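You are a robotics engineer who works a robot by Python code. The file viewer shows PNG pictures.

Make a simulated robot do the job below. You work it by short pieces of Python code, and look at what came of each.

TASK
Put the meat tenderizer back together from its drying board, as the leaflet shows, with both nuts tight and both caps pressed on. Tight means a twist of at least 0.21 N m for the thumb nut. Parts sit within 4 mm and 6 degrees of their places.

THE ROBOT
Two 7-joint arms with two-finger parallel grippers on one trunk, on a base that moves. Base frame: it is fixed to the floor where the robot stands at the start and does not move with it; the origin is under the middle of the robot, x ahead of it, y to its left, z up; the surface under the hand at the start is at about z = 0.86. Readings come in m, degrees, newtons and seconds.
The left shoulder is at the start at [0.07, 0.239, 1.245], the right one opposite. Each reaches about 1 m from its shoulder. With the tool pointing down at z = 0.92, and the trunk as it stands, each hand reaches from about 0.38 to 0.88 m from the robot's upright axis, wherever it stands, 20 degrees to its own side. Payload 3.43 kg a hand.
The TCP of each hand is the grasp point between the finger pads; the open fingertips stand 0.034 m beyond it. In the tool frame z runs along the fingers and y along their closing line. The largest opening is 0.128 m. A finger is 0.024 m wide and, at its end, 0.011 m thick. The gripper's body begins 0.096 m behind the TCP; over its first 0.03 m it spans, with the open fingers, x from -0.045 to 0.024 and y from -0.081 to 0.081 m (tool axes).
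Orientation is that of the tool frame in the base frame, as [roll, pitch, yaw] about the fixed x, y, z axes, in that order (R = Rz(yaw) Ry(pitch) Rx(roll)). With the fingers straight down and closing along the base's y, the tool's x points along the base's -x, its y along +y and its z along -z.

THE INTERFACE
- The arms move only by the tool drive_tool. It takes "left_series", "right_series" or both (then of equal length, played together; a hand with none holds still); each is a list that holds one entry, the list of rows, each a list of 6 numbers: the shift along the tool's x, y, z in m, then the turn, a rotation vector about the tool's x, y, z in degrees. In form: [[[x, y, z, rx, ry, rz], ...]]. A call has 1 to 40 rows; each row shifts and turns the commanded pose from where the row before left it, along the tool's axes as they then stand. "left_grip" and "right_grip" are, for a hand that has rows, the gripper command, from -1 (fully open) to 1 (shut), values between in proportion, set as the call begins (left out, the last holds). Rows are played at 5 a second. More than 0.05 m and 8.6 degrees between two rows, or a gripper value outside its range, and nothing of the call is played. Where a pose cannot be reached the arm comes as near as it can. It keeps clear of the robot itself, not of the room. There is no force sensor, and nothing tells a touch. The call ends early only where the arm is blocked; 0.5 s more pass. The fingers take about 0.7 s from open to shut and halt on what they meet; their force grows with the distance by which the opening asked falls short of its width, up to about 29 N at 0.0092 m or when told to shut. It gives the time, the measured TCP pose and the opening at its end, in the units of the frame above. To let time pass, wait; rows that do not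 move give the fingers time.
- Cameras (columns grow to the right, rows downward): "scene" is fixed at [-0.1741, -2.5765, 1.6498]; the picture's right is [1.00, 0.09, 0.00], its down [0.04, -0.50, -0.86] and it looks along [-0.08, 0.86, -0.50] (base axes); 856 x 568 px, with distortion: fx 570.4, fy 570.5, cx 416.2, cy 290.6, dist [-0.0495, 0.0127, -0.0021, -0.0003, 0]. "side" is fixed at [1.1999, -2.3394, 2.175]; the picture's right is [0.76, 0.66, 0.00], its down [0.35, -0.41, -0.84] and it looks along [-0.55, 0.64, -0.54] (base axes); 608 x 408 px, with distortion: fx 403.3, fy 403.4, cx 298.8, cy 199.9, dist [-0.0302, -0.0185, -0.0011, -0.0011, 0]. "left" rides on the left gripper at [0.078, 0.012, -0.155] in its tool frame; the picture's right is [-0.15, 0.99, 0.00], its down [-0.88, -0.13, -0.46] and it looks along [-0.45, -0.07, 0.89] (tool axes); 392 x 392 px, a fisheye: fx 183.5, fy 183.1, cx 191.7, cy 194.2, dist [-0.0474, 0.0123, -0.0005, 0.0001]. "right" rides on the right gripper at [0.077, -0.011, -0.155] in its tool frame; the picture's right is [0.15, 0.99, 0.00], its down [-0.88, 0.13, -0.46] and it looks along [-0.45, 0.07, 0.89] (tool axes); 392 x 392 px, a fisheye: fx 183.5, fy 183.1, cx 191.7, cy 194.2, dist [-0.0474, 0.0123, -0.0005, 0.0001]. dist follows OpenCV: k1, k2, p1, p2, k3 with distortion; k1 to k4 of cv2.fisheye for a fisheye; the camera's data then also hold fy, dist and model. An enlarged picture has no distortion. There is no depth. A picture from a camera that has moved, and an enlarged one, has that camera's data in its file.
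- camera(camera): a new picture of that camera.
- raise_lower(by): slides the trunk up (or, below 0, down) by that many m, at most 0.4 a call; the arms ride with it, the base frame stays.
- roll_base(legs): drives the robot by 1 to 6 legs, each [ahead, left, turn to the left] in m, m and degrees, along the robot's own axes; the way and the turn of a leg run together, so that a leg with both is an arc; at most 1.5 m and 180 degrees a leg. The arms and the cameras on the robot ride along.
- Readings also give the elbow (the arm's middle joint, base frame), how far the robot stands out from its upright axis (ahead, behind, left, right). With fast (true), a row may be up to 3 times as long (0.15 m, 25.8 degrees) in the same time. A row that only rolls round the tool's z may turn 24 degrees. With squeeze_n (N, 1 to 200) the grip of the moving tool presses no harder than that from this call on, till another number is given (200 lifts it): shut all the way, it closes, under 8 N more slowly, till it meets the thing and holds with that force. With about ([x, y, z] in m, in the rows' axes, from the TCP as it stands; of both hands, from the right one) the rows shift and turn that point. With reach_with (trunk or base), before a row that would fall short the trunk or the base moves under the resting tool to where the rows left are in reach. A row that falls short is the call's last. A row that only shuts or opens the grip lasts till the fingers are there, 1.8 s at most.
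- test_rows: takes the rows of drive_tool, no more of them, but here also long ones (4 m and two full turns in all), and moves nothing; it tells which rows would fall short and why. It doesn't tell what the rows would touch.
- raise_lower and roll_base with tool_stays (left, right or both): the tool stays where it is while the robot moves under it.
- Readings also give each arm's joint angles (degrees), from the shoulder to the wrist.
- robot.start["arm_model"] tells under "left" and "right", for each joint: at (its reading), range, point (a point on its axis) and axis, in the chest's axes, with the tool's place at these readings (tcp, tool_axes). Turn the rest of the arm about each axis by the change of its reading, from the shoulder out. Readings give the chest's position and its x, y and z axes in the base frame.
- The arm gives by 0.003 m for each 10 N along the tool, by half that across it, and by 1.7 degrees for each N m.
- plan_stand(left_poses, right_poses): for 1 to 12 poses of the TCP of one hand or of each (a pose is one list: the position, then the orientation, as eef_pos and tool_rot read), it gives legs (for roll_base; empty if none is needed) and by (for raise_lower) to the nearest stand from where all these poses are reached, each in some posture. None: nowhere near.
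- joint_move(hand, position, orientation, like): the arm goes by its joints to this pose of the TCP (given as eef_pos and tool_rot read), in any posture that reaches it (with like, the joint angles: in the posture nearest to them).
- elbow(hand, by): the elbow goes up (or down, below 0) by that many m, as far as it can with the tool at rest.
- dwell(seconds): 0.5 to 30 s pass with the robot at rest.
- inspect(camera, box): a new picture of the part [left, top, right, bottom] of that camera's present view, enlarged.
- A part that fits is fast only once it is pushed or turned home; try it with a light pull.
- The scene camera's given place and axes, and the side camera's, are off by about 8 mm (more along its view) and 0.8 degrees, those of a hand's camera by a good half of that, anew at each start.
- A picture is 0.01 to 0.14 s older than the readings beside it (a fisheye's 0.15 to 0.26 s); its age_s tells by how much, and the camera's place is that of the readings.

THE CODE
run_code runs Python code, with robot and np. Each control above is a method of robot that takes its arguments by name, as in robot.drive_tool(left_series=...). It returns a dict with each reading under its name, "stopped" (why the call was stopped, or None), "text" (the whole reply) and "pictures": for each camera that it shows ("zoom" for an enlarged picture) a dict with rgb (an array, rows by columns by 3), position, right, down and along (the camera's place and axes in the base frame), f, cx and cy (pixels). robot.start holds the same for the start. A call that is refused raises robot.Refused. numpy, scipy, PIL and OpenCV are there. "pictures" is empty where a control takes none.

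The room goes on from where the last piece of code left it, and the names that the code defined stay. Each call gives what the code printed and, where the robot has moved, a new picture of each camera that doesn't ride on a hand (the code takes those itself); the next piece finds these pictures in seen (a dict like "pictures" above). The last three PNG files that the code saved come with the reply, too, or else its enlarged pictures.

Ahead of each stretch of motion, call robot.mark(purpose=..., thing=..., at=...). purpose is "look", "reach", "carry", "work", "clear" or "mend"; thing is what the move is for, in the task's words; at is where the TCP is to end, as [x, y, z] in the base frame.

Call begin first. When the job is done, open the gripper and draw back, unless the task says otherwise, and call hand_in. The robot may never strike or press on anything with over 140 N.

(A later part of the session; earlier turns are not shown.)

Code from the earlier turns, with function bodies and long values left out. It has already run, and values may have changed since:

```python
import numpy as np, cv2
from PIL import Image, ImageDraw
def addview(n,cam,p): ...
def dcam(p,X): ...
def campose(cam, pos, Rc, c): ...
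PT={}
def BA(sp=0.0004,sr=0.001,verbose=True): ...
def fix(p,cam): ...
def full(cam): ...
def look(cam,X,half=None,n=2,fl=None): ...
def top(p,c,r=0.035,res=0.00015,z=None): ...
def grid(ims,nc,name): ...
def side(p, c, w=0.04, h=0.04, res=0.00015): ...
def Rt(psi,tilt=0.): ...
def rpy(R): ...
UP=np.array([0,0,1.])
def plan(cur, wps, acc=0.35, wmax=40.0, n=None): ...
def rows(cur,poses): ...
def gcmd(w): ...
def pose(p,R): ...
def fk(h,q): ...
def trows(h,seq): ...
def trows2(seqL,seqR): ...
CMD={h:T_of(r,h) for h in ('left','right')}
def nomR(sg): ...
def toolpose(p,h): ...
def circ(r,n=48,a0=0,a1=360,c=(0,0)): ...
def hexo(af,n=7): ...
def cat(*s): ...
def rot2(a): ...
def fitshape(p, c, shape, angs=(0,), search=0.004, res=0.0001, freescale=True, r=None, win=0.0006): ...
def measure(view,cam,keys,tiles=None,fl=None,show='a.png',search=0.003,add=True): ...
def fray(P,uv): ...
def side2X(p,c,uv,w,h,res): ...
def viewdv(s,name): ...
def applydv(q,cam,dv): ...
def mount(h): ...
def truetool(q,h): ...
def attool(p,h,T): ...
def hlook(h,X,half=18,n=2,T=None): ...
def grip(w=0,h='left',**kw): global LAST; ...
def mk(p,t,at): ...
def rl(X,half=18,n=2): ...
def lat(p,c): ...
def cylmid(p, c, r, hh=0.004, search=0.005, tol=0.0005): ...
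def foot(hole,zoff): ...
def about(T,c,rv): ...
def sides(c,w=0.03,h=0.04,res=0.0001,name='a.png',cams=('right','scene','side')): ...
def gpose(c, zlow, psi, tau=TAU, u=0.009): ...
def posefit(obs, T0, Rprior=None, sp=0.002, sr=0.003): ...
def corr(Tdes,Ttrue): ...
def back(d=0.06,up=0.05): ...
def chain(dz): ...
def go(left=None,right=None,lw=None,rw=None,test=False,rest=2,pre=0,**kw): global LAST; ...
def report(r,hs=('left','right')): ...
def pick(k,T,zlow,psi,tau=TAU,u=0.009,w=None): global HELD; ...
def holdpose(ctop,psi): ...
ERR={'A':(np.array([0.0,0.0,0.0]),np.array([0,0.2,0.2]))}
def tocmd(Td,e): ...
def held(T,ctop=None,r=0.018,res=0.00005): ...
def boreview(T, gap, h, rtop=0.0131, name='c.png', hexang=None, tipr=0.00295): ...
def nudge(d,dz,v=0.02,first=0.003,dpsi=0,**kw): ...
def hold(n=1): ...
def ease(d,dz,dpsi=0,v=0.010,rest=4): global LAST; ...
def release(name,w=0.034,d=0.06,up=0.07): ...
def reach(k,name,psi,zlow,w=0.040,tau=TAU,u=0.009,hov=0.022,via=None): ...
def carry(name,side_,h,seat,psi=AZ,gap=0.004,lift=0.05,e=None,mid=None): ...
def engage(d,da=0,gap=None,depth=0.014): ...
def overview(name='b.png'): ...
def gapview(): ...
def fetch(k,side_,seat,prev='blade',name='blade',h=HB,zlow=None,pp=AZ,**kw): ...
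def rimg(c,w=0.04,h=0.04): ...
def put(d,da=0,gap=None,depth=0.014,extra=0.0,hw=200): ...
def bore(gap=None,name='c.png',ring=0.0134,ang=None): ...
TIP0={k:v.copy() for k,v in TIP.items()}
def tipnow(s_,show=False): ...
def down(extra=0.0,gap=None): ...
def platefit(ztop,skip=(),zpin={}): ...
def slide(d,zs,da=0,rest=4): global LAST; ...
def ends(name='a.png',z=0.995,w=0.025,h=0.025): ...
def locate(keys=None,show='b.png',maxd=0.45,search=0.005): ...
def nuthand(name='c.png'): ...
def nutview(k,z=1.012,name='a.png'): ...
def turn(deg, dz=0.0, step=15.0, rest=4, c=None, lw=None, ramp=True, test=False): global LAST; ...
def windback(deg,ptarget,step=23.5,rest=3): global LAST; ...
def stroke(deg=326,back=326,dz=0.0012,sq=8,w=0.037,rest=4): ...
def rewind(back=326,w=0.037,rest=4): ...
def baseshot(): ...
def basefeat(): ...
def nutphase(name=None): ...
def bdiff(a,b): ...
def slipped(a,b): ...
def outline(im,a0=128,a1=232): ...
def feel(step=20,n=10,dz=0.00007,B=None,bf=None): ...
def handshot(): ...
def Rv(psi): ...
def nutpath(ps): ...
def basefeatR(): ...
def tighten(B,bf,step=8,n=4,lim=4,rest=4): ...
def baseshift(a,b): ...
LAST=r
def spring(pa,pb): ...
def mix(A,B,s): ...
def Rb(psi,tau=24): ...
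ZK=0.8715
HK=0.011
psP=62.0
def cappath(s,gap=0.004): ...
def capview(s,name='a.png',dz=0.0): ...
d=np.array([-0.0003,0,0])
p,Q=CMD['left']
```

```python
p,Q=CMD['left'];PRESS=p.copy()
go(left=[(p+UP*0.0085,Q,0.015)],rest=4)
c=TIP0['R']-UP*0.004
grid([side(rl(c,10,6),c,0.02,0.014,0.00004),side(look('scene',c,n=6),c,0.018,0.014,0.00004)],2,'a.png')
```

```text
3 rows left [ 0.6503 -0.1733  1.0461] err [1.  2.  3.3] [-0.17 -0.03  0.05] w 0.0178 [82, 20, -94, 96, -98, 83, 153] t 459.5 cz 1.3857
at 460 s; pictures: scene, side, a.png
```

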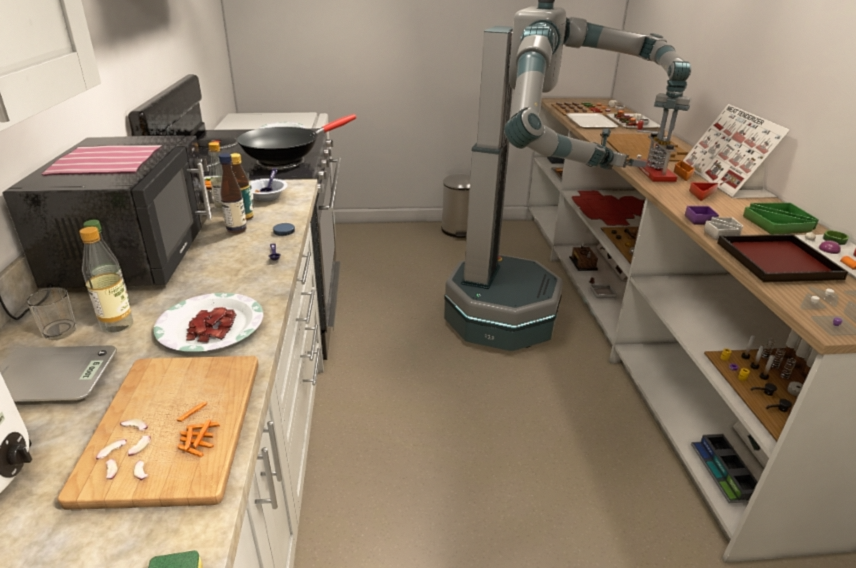

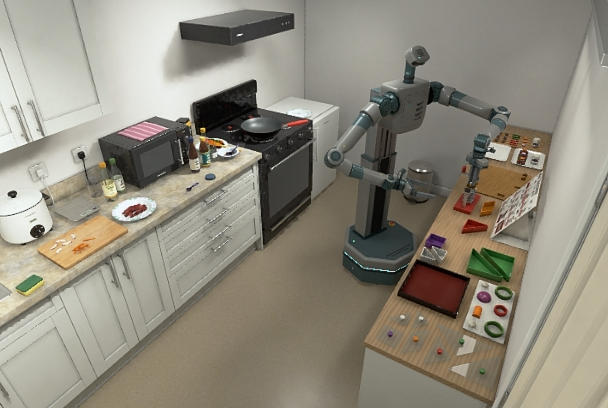

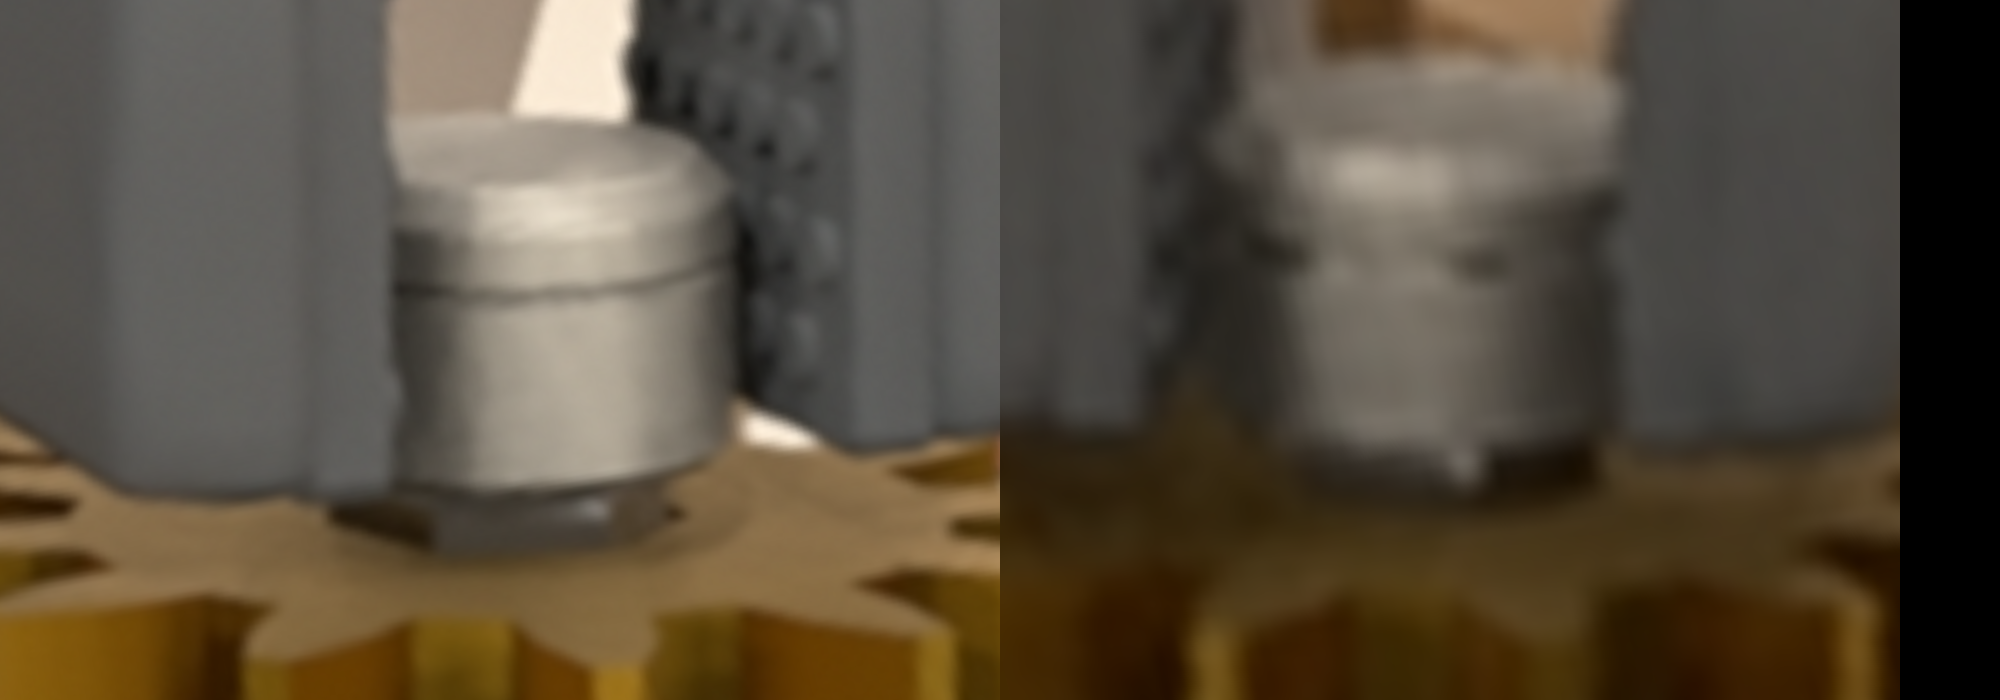

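```python
p,Q=CMD['left']
go(left=[(p+UP*0.0013,Q,0.01)],rest=4)
grid([side(rl(c,10,6),c,0.02,0.014,0.00004),side(look('scene',c,n=6),c,0.018,0.014,0.00004)],2,'a.png')
```

```text
1 rows left [ 0.651  -0.1739  1.0481] err [1.7 1.4 4. ] [-0.12  0.06  0.05] w 0.0178 [82, 20, -94, 95, -98, 83, 153] t 460.6 cz 1.3857
at 461 s; pictures: scene, side, a.png
```

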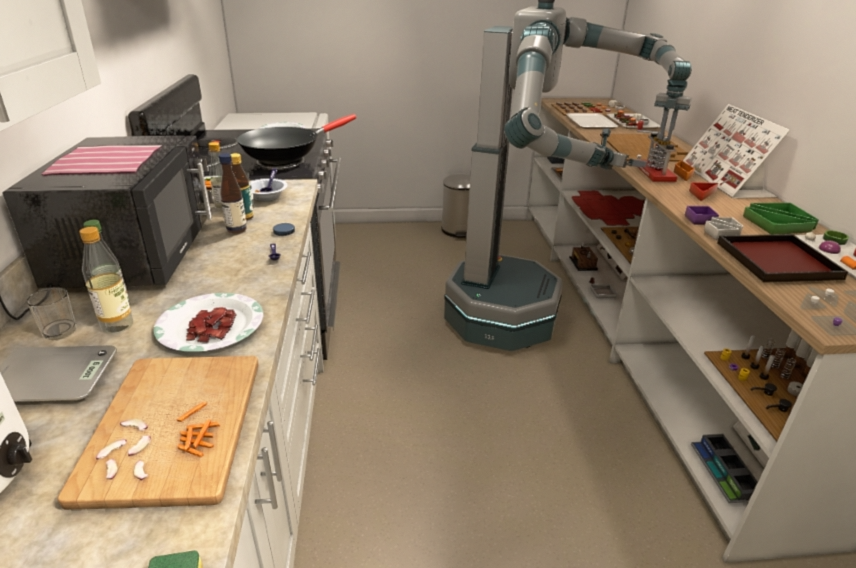

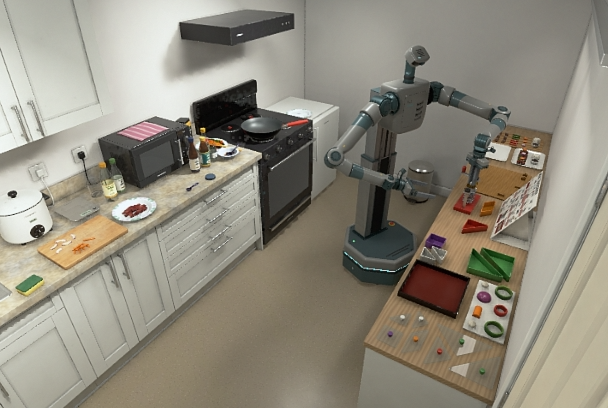

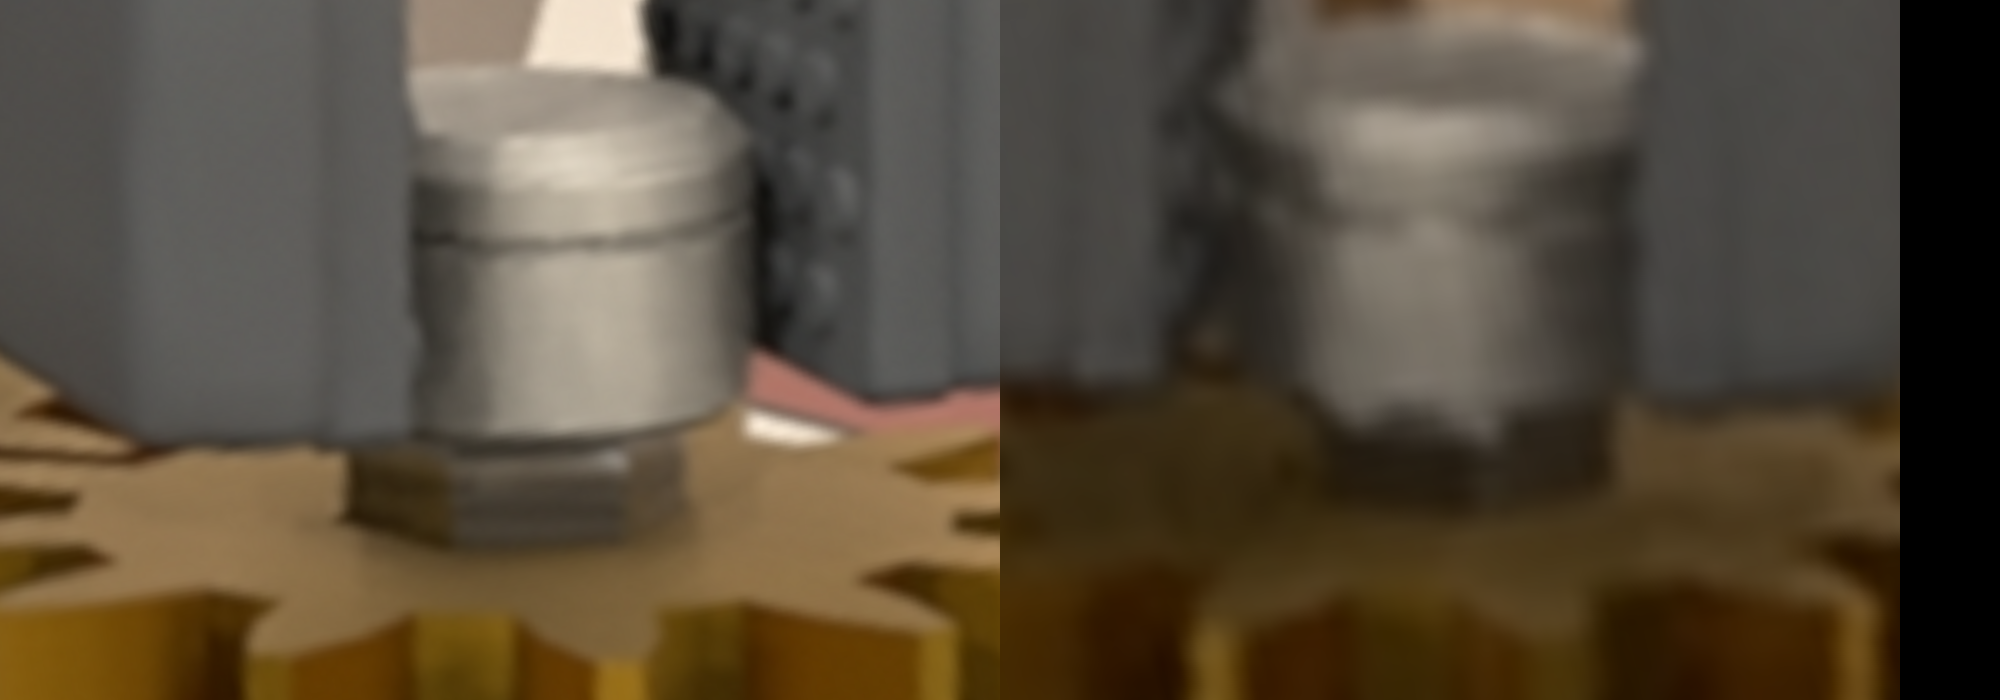

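```python
p,Q=CMD['left']
go(left=[(PRESS+UP*0.0052,Q,0.012)],rest=3)
capview('R','b.png')
p0,Q0=CMD['left'];psiK=72.0
Pg,Qg=tocmd(gpose(PT['cap2'],ZK+0.0005,psiK,0,0),ERR['B'])
mk('clear','cap',p0+UP*0.06);grip(0.028)
wl=[(p0+UP*0.058,Q0,0.12,0.016),(np.array([0.635,0.03,1.10]),Qg,0.22,0.04),(Pg+UP*0.08,Qg,0.18,0.02),(Pg+UP*0.02,Qg,0.1)]
go(left=wl+[(Pg,Qg,0.05)],test=True)
```

```text
2 rows left [ 0.6495 -0.1745  1.0446] err [0.2 0.8 5.1] [-0.12  0.06  0.05] w 0.0178 [82, 20, -94, 95, -98, 83, 153] t 461.7 cz 1.3857
grip 0.028 None 462.3
17 rows every row is in reach
at 462 s; pictures: scene, side, b.png
```

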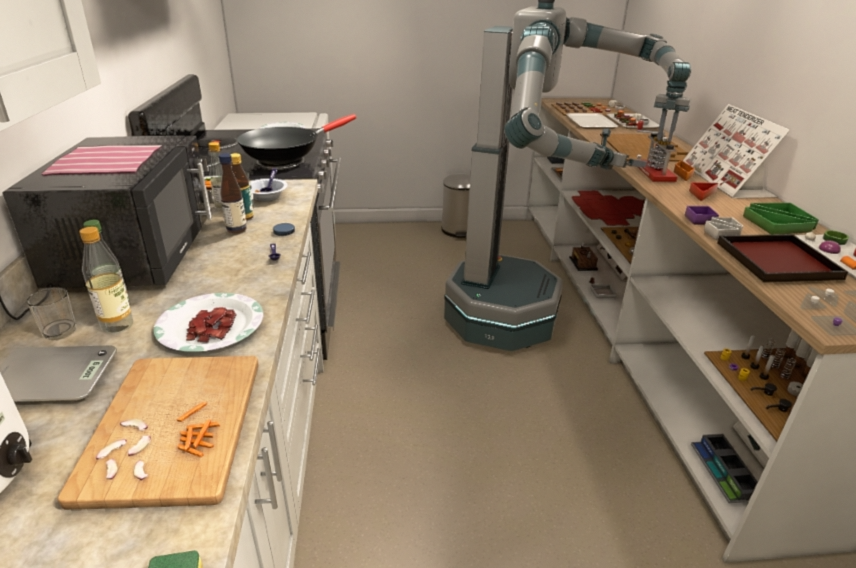

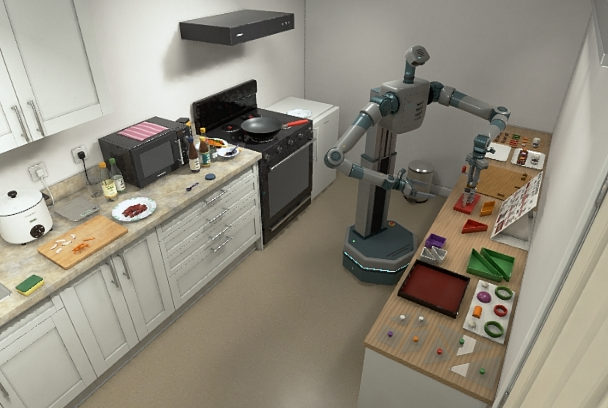

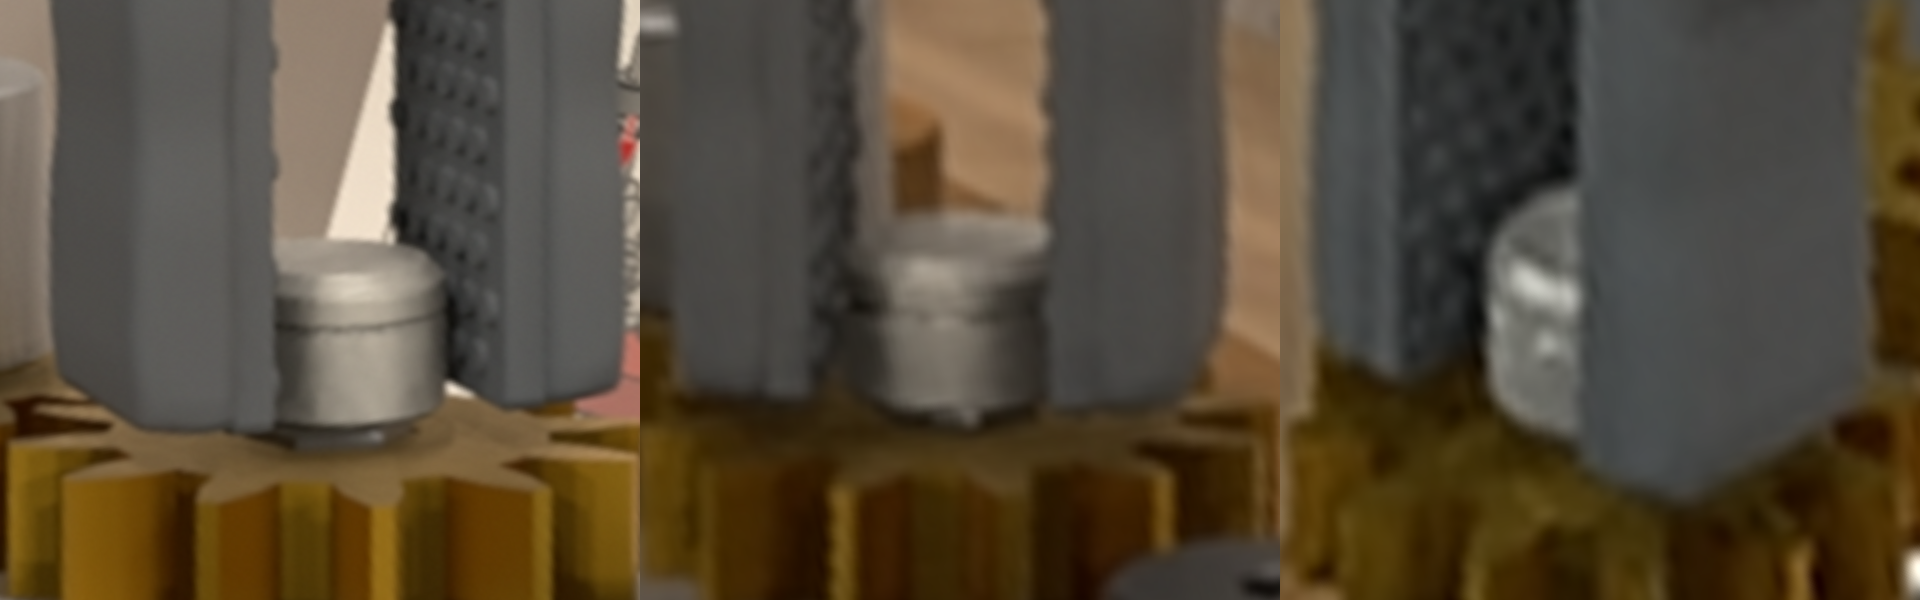

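```python
mk('reach','cap',Pg);go(left=wl,rest=4)
T=locate()
p=hlook('left',PT['cap2'],20,3,T=T);f=fitshape(p,PT['cap2']+UP*0.0008,circ(0.0082),search=0.004,res=0.00005,r=0.018,win=0.0003)
print((f['c']-PT['cap2'])*1e3,f['scale'],f['inl']);Image.fromarray(f['vis']).save('c.png')
```

```text
15 rows left [0.6271 0.0388 0.9268] err [-1.   2.5  2.8] [-0.28  0.25  0.5 ] w 0.028 [70, 45, -100, 110, -112, 72, 156] t 466.2 cz 1.3857
nothing seen
[ 0.3343 -0.4781  0.8   ] 1.020844809348646 0.4375
at 466 s; pictures: scene, side, c.png
```

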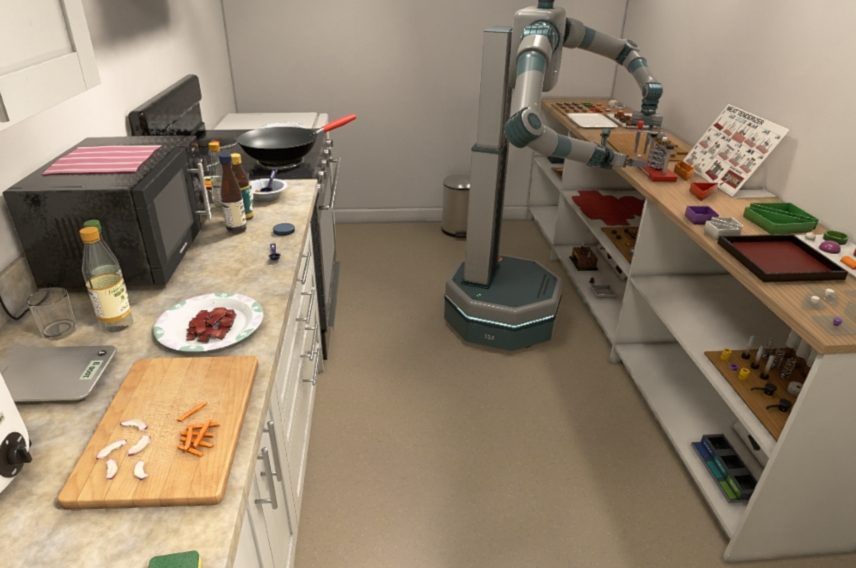

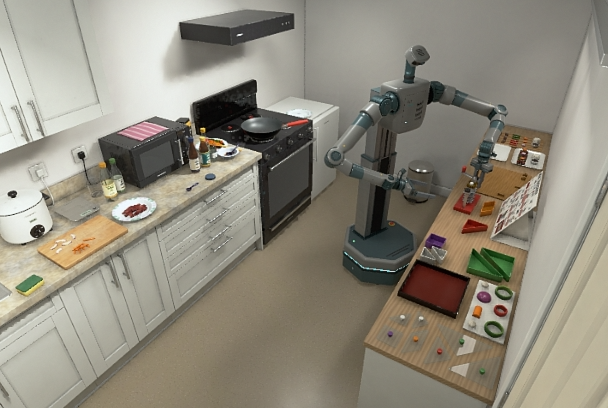

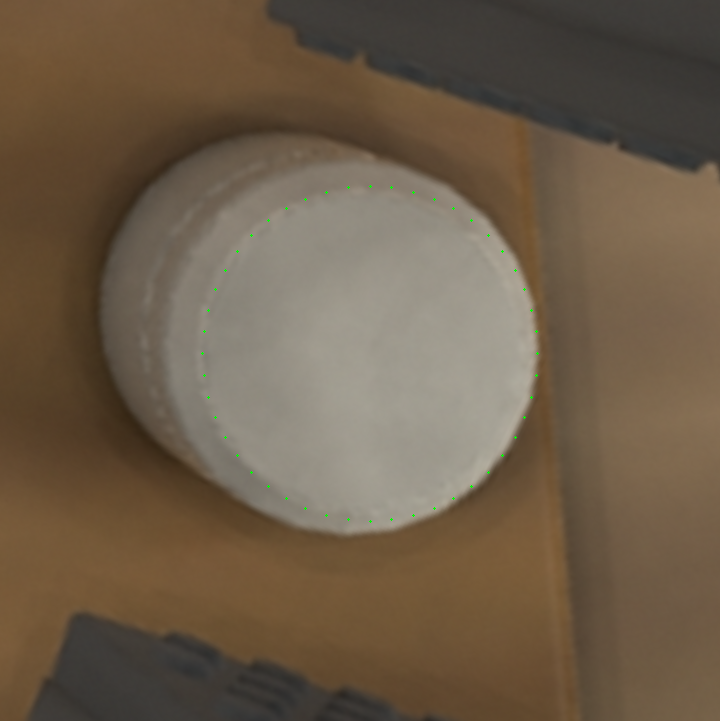

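```python
T=(T[0]-np.array([0.0004,-0.00025,0]),T[1])
pick('cap2',T,ZK+0.0005,psiK,0,0)
w=LAST['left_gripper_width'];assert 0.016<w<0.020,w
eK=(np.array([0.001,0.0016,0.0038]),np.array([-0.2,0.15,0.25]))
Hh,Qh=tocmd(holdpose(TIP0['L']+UP*(HK+0.003),psP),eK);p0,Q0=CMD['left']
wl=[(p0+UP*0.10,Q0,0.15,0.04),(np.array([0.634,0.0,1.09]),mix(Q0,Qh,0.6),0.22,0.04),(np.array([Hh[0],Hh[1],1.10]),Qh,0.16,0.014),(Hh,Qh,0.06)]
mk('carry','cap',Hh-UP*0.012);go(left=wl,rest=5)
capview('L')
Tc=CMD['left'];c=Tc[0]+Tc[1]@HELD['c'];p=hlook('left',c,20,3,T=Tc);Image.fromarray(top(p,c+UP*0.001,0.02,0.00005)).save('c.png')
```

```text
3 rows left [0.6273 0.0354 0.9076] err [-0.1  2.1  4.1] [-0.13  0.34  0.19] w 0.028 [69, 44, -100, 108, -113, 71, 155] t 467.2 cz 1.3857
grip 0.0178 None 468.3
13 rows left [ 0.6477 -0.1283  1.0813] err [1.8 0.7 4.4] [-0.24  0.29  0.35] w 0.0178 [84, 26, -92, 103, -96, 85, 153] t 472.5 cz 1.384
at 473 s; pictures: scene, side, a.png, c.png
```

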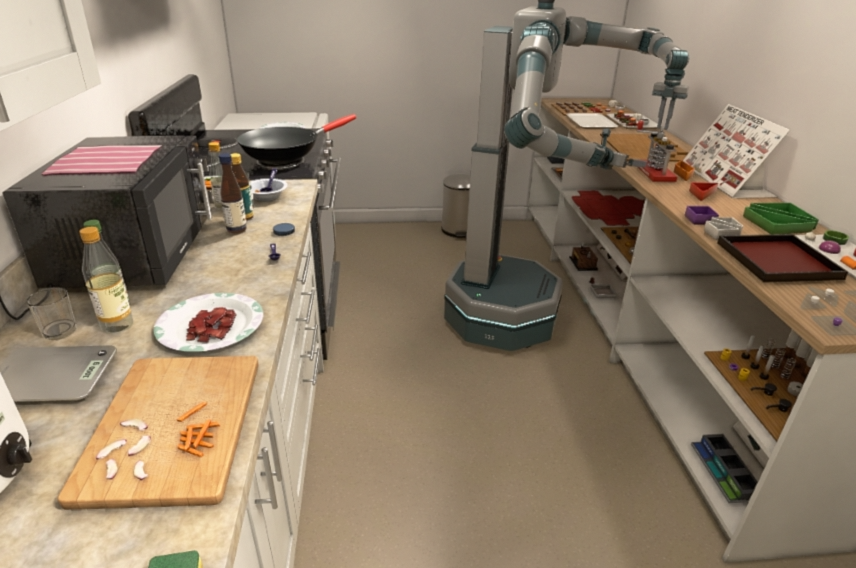

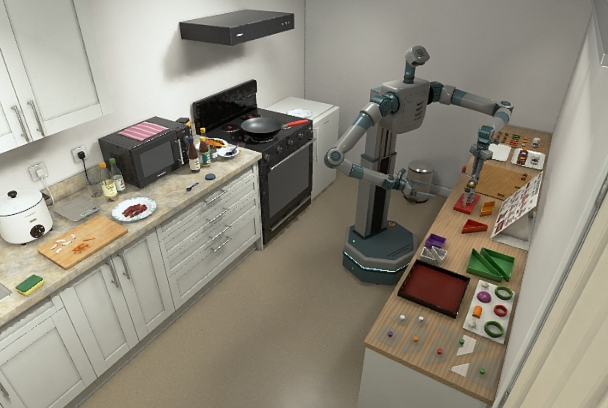

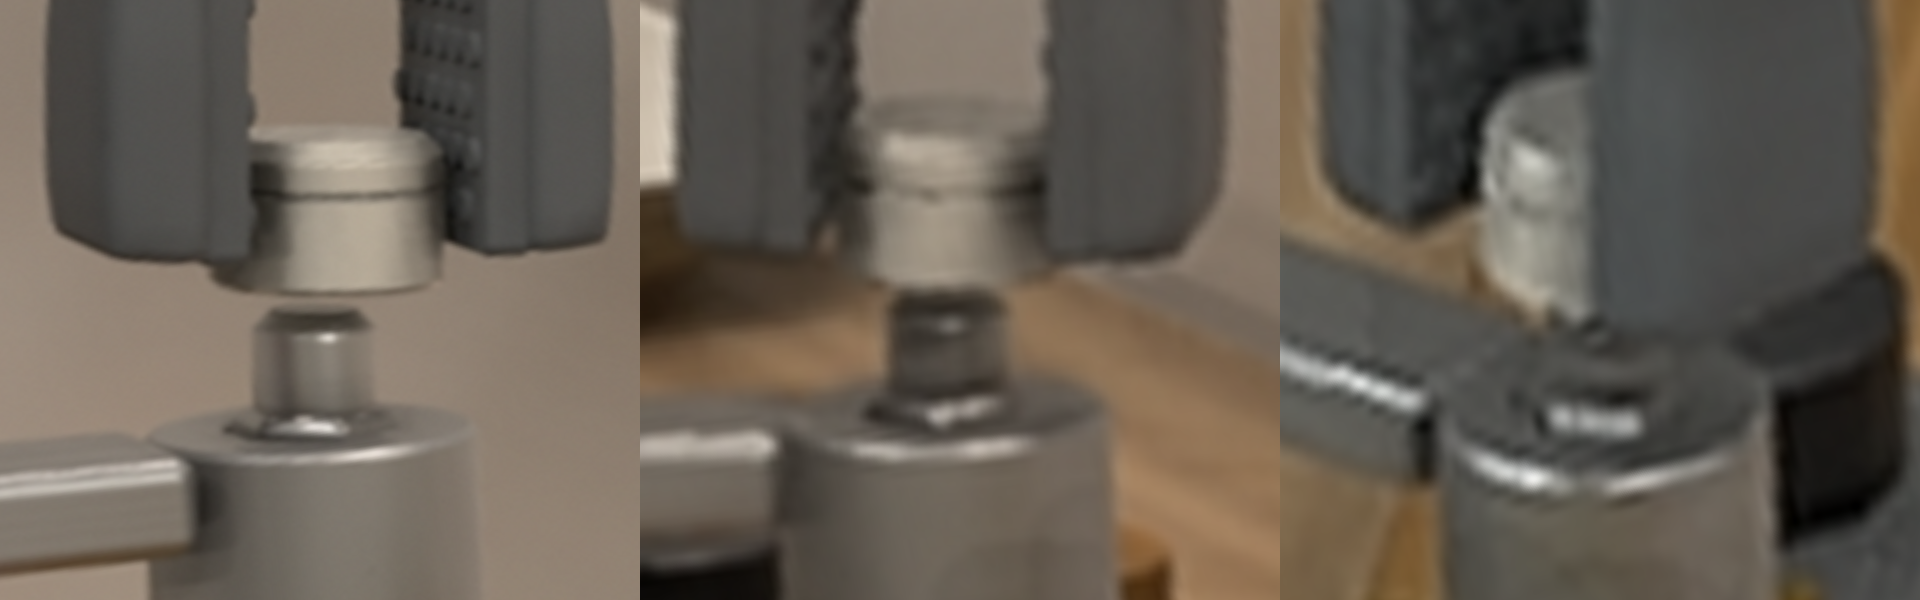

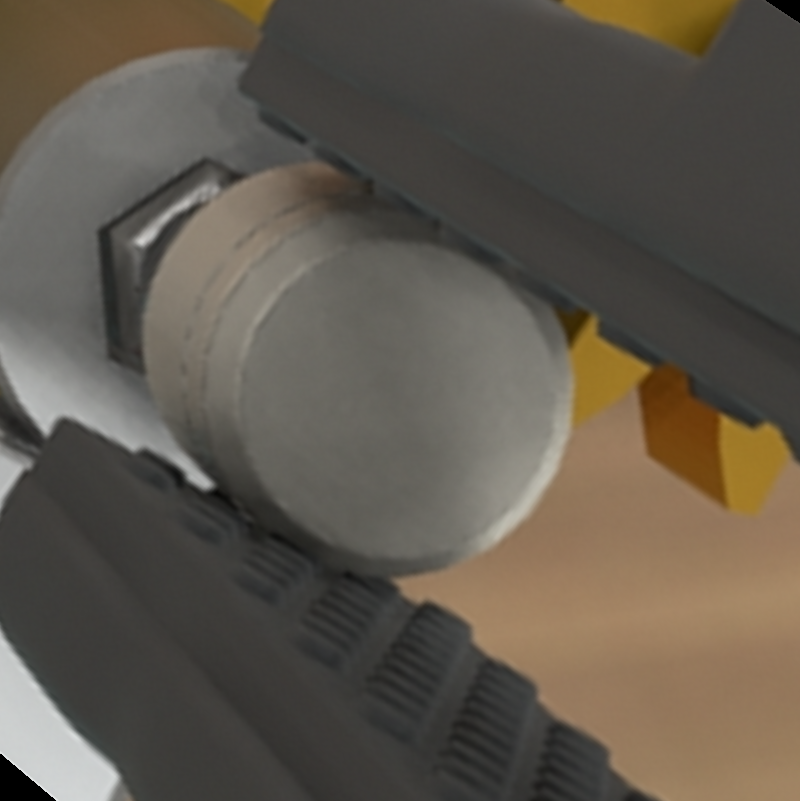

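```python
p,Q=CMD['left'];d=np.array([-0.0002,0.0013,0])
go(left=[(p+d-UP*0.0005,Q,0.01),(p+d-UP*0.0024,Q,0.012)],rest=4)
capview('L')
```

```text
2 rows left [ 0.6473 -0.1269  1.0787] err [1.6 0.8 4.2] [-0.24  0.29  0.35] w 0.0178 [84, 26, -93, 103, -96, 85, 153] t 473.8 cz 1.384
at 474 s; pictures: scene, side, a.png
```

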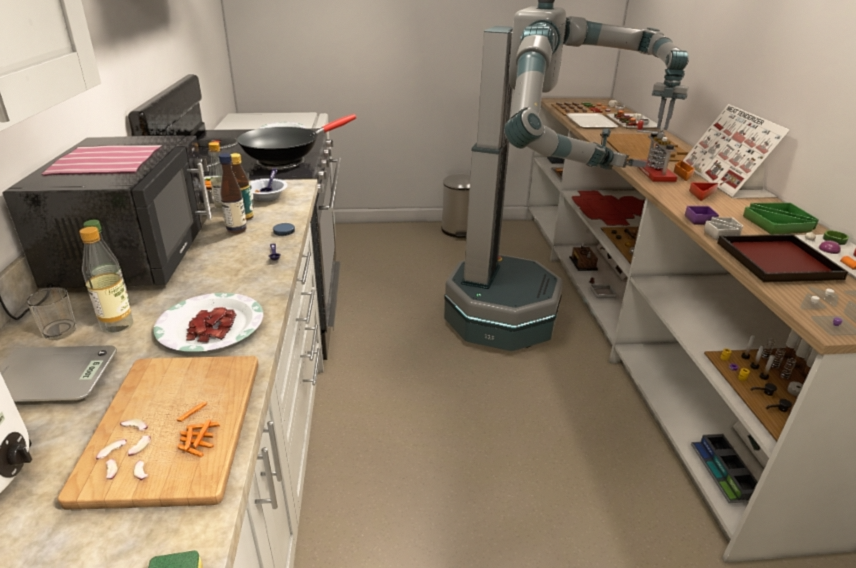

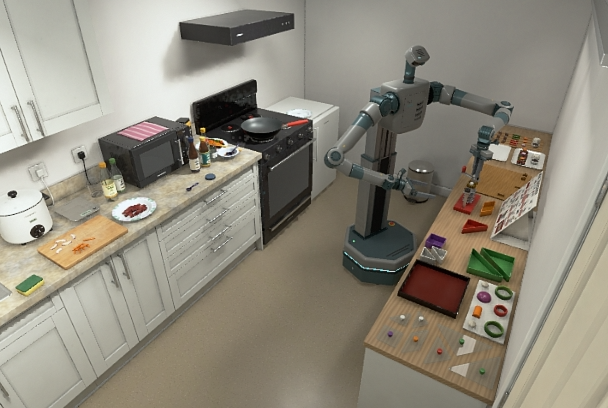

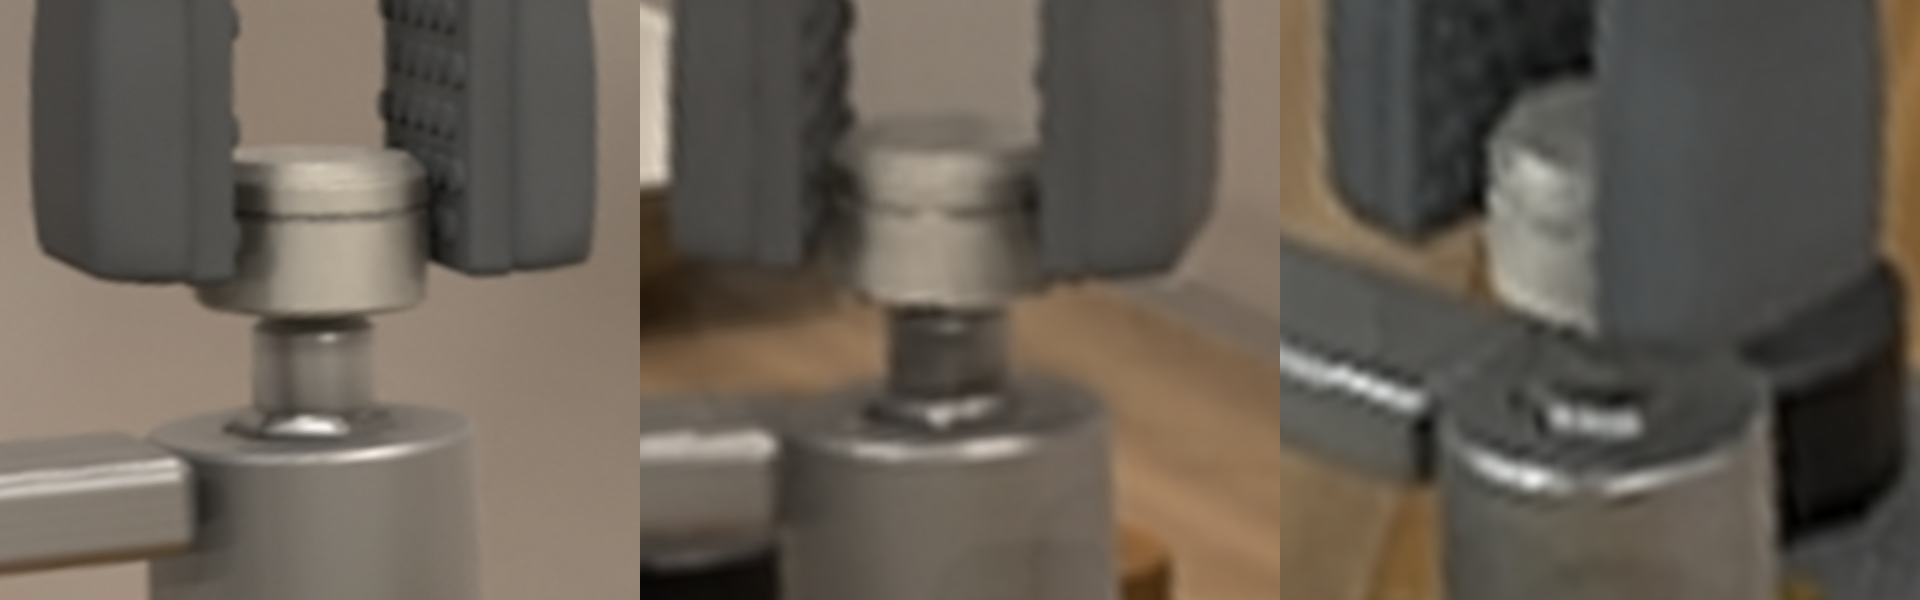

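```python
p,Q=CMD['left'];d=np.array([0,-0.0003,0])
mk('work','cap',p-UP*0.005)
r=go(left=[(p+d-UP*0.002,Q,0.01),(p+d-UP*0.0105,Q,0.01)],rest=1)
capview('L','b.png')
assert r['left_eef_pos'][2]<1.0725
p,Q=CMD['left'];go(left=[(p-UP*0.0053,Q,0.008)],rest=3);PRESS=CMD['left'][0].copy()
capview('L')
```

```text
6 rows left [ 0.6469 -0.1276  1.0706] err [1.2 0.4 6.6] [-0.47  0.07  0.15] w 0.0178 [83, 26, -93, 103, -97, 85, 153] t 475.3 cz 1.3843
4 rows left [ 0.647  -0.1281  1.0706] err [ 1.3 -0.1 11.9] [-0.61  0.03  0.15] w 0.0178 [83, 26, -93, 102, -97, 84, 153] t 476.8 cz 1.3858
at 477 s; pictures: scene, side, b.png, a.png
```

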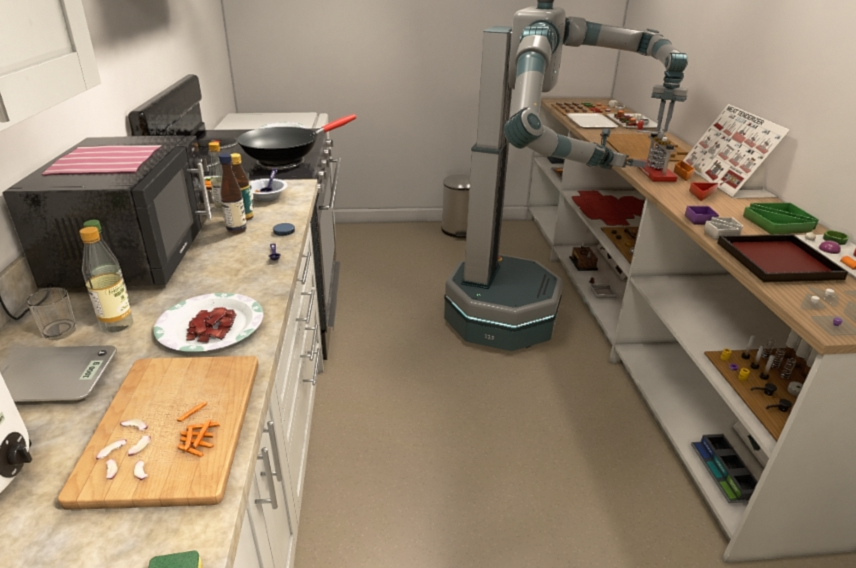

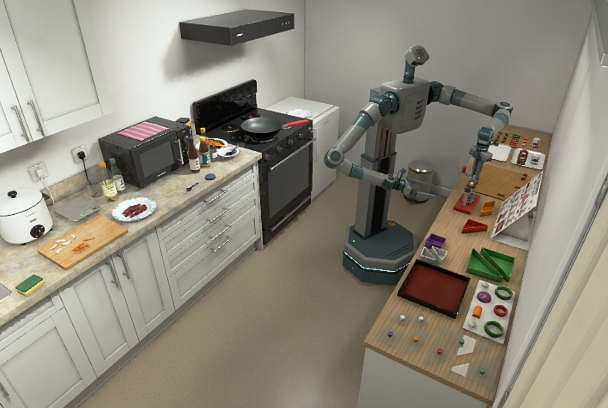

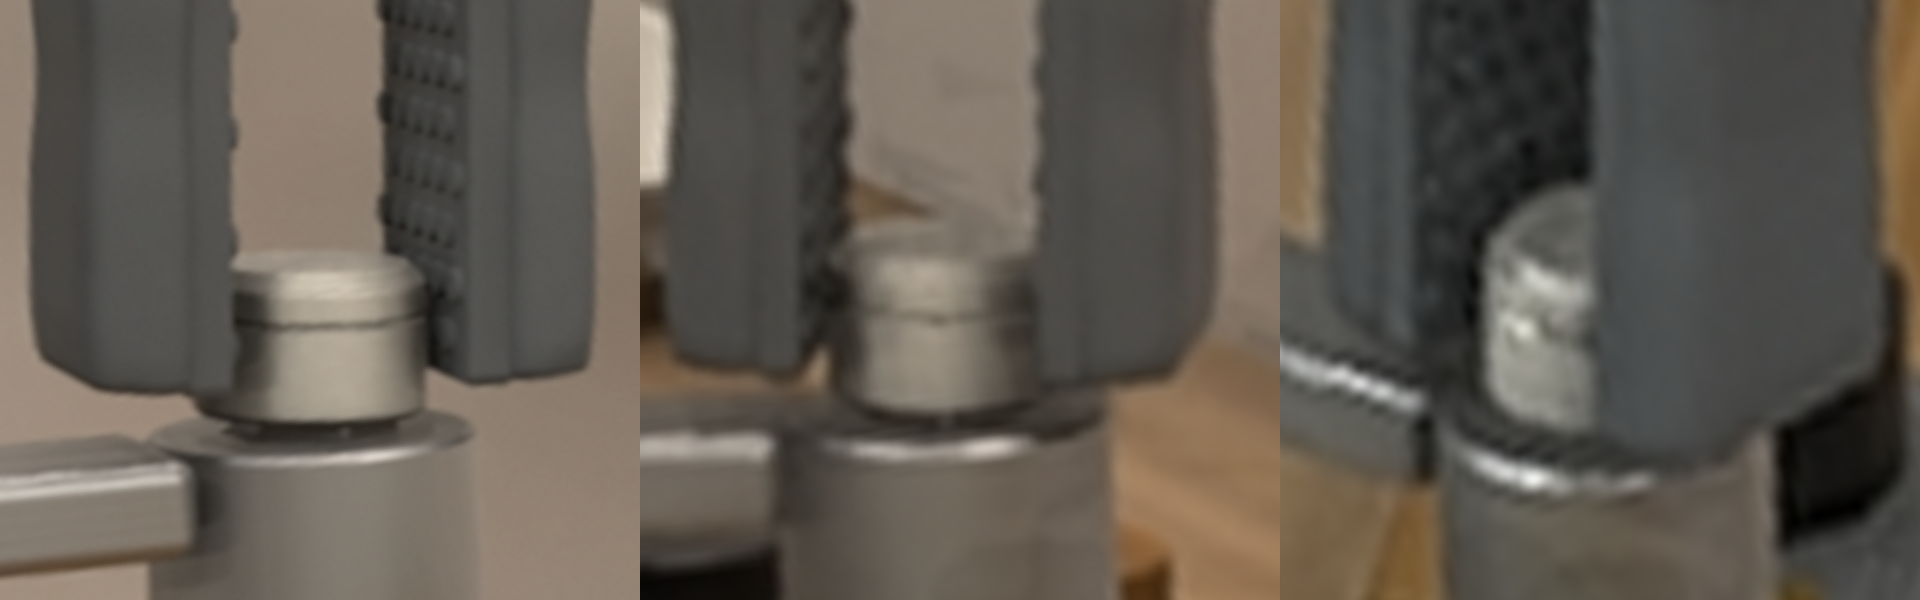

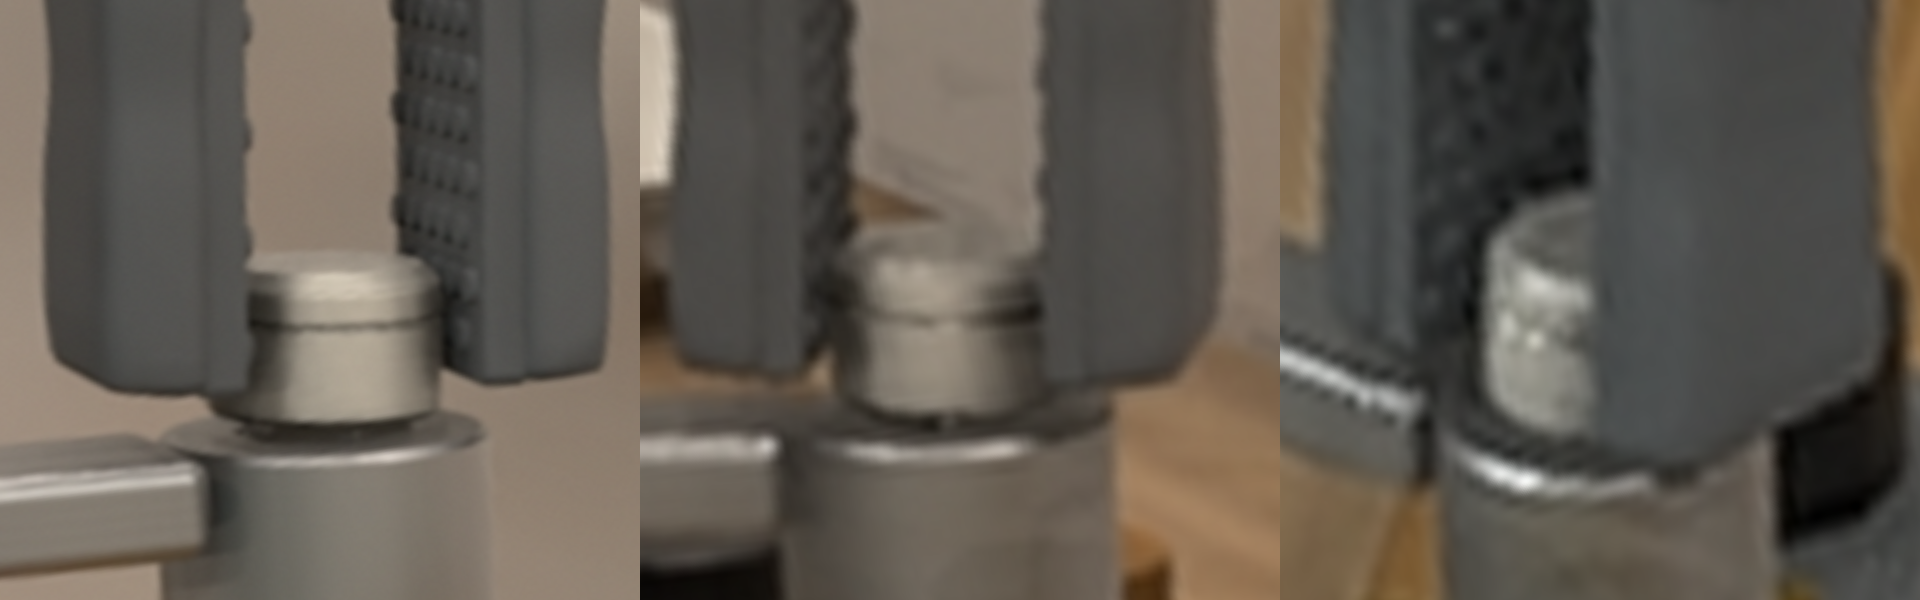

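```python
p,Q=CMD['left']
go(left=[(p+UP*0.0098,Q,0.015)],rest=4)
c=TIP0['L']-UP*0.008
grid([side(rl(c,12,6),c,0.024,0.03,0.00006),side(look('scene',c,n=6),c,0.024,0.03,0.00006)],2,'a.png')
```

```text
4 rows left [ 0.6465 -0.1261  1.0715] err [0.8 1.9 3. ] [-0.2   0.15  0.25] w 0.0178 [83, 26, -93, 103, -96, 85, 153] t 478.5 cz 1.3841
at 479 s; pictures: scene, side, a.png
```

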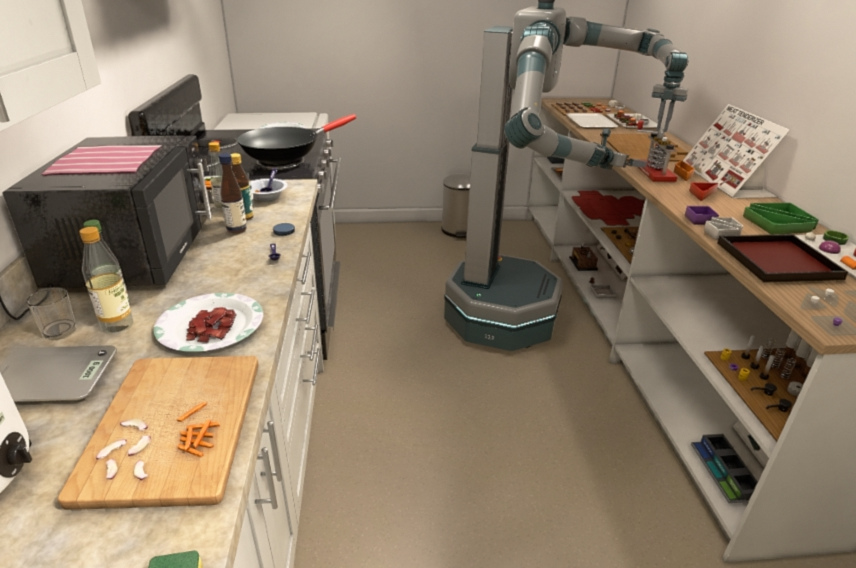

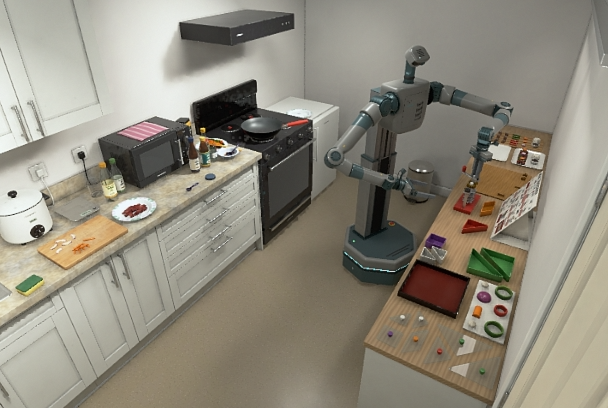

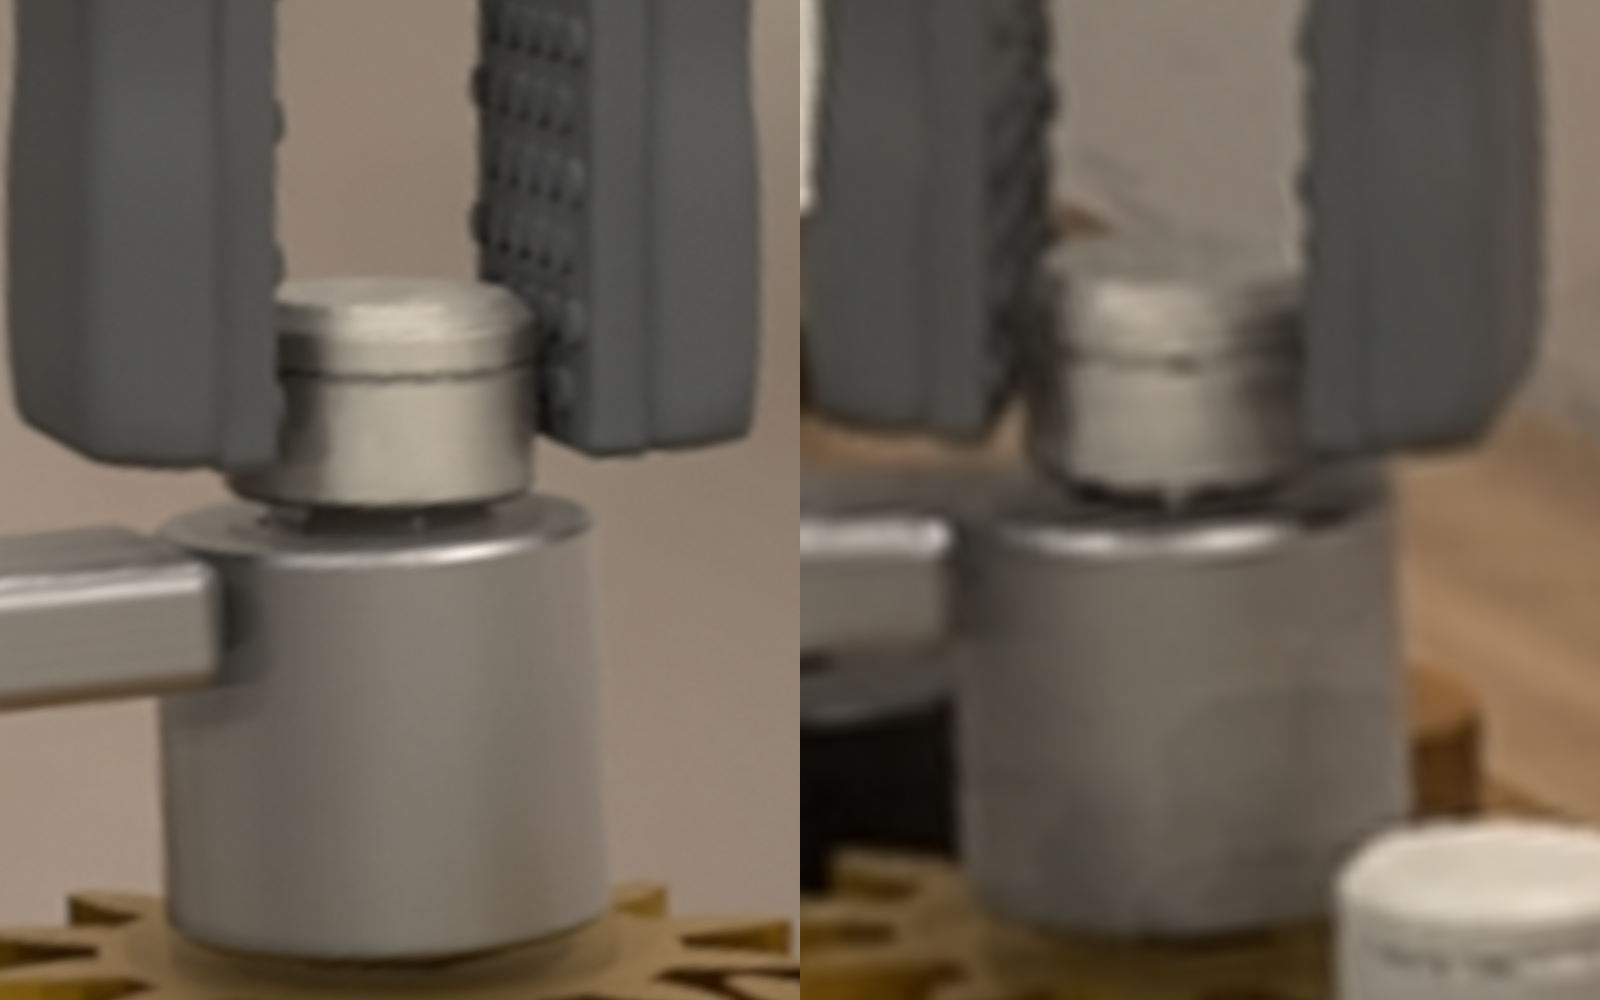

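```python
go(left=[(PRESS+UP*0.0052,Q,0.012)],rest=3)
capview('L','b.png')
p0,Q0=CMD['left'];PE=np.array([0.575,-0.12,1.20])
mk('clear','cap',PE);grip(0.030)
go(left=[(p0+UP*0.06,Q0,0.1,0.03),(PE,Q0,0.2)],rest=5)
overview('a.png')
```

```text
2 rows left [ 0.6463 -0.1254  1.0709] err [0.6 2.6 7. ] [-0.11  0.1   0.15] w 0.0178 [83, 26, -93, 102, -97, 85, 153] t 479.6 cz 1.3857
grip 0.0298 None 480.2
8 rows left [ 0.5755 -0.1172  1.2041] err [0.5 2.8 4.1] [-0.06  0.19  0.15] w 0.0298 [95, 27, -86, 116, -83, 93, 165] t 482.9 cz 1.3821
at 483 s; pictures: scene, side, b.png, a.png
```

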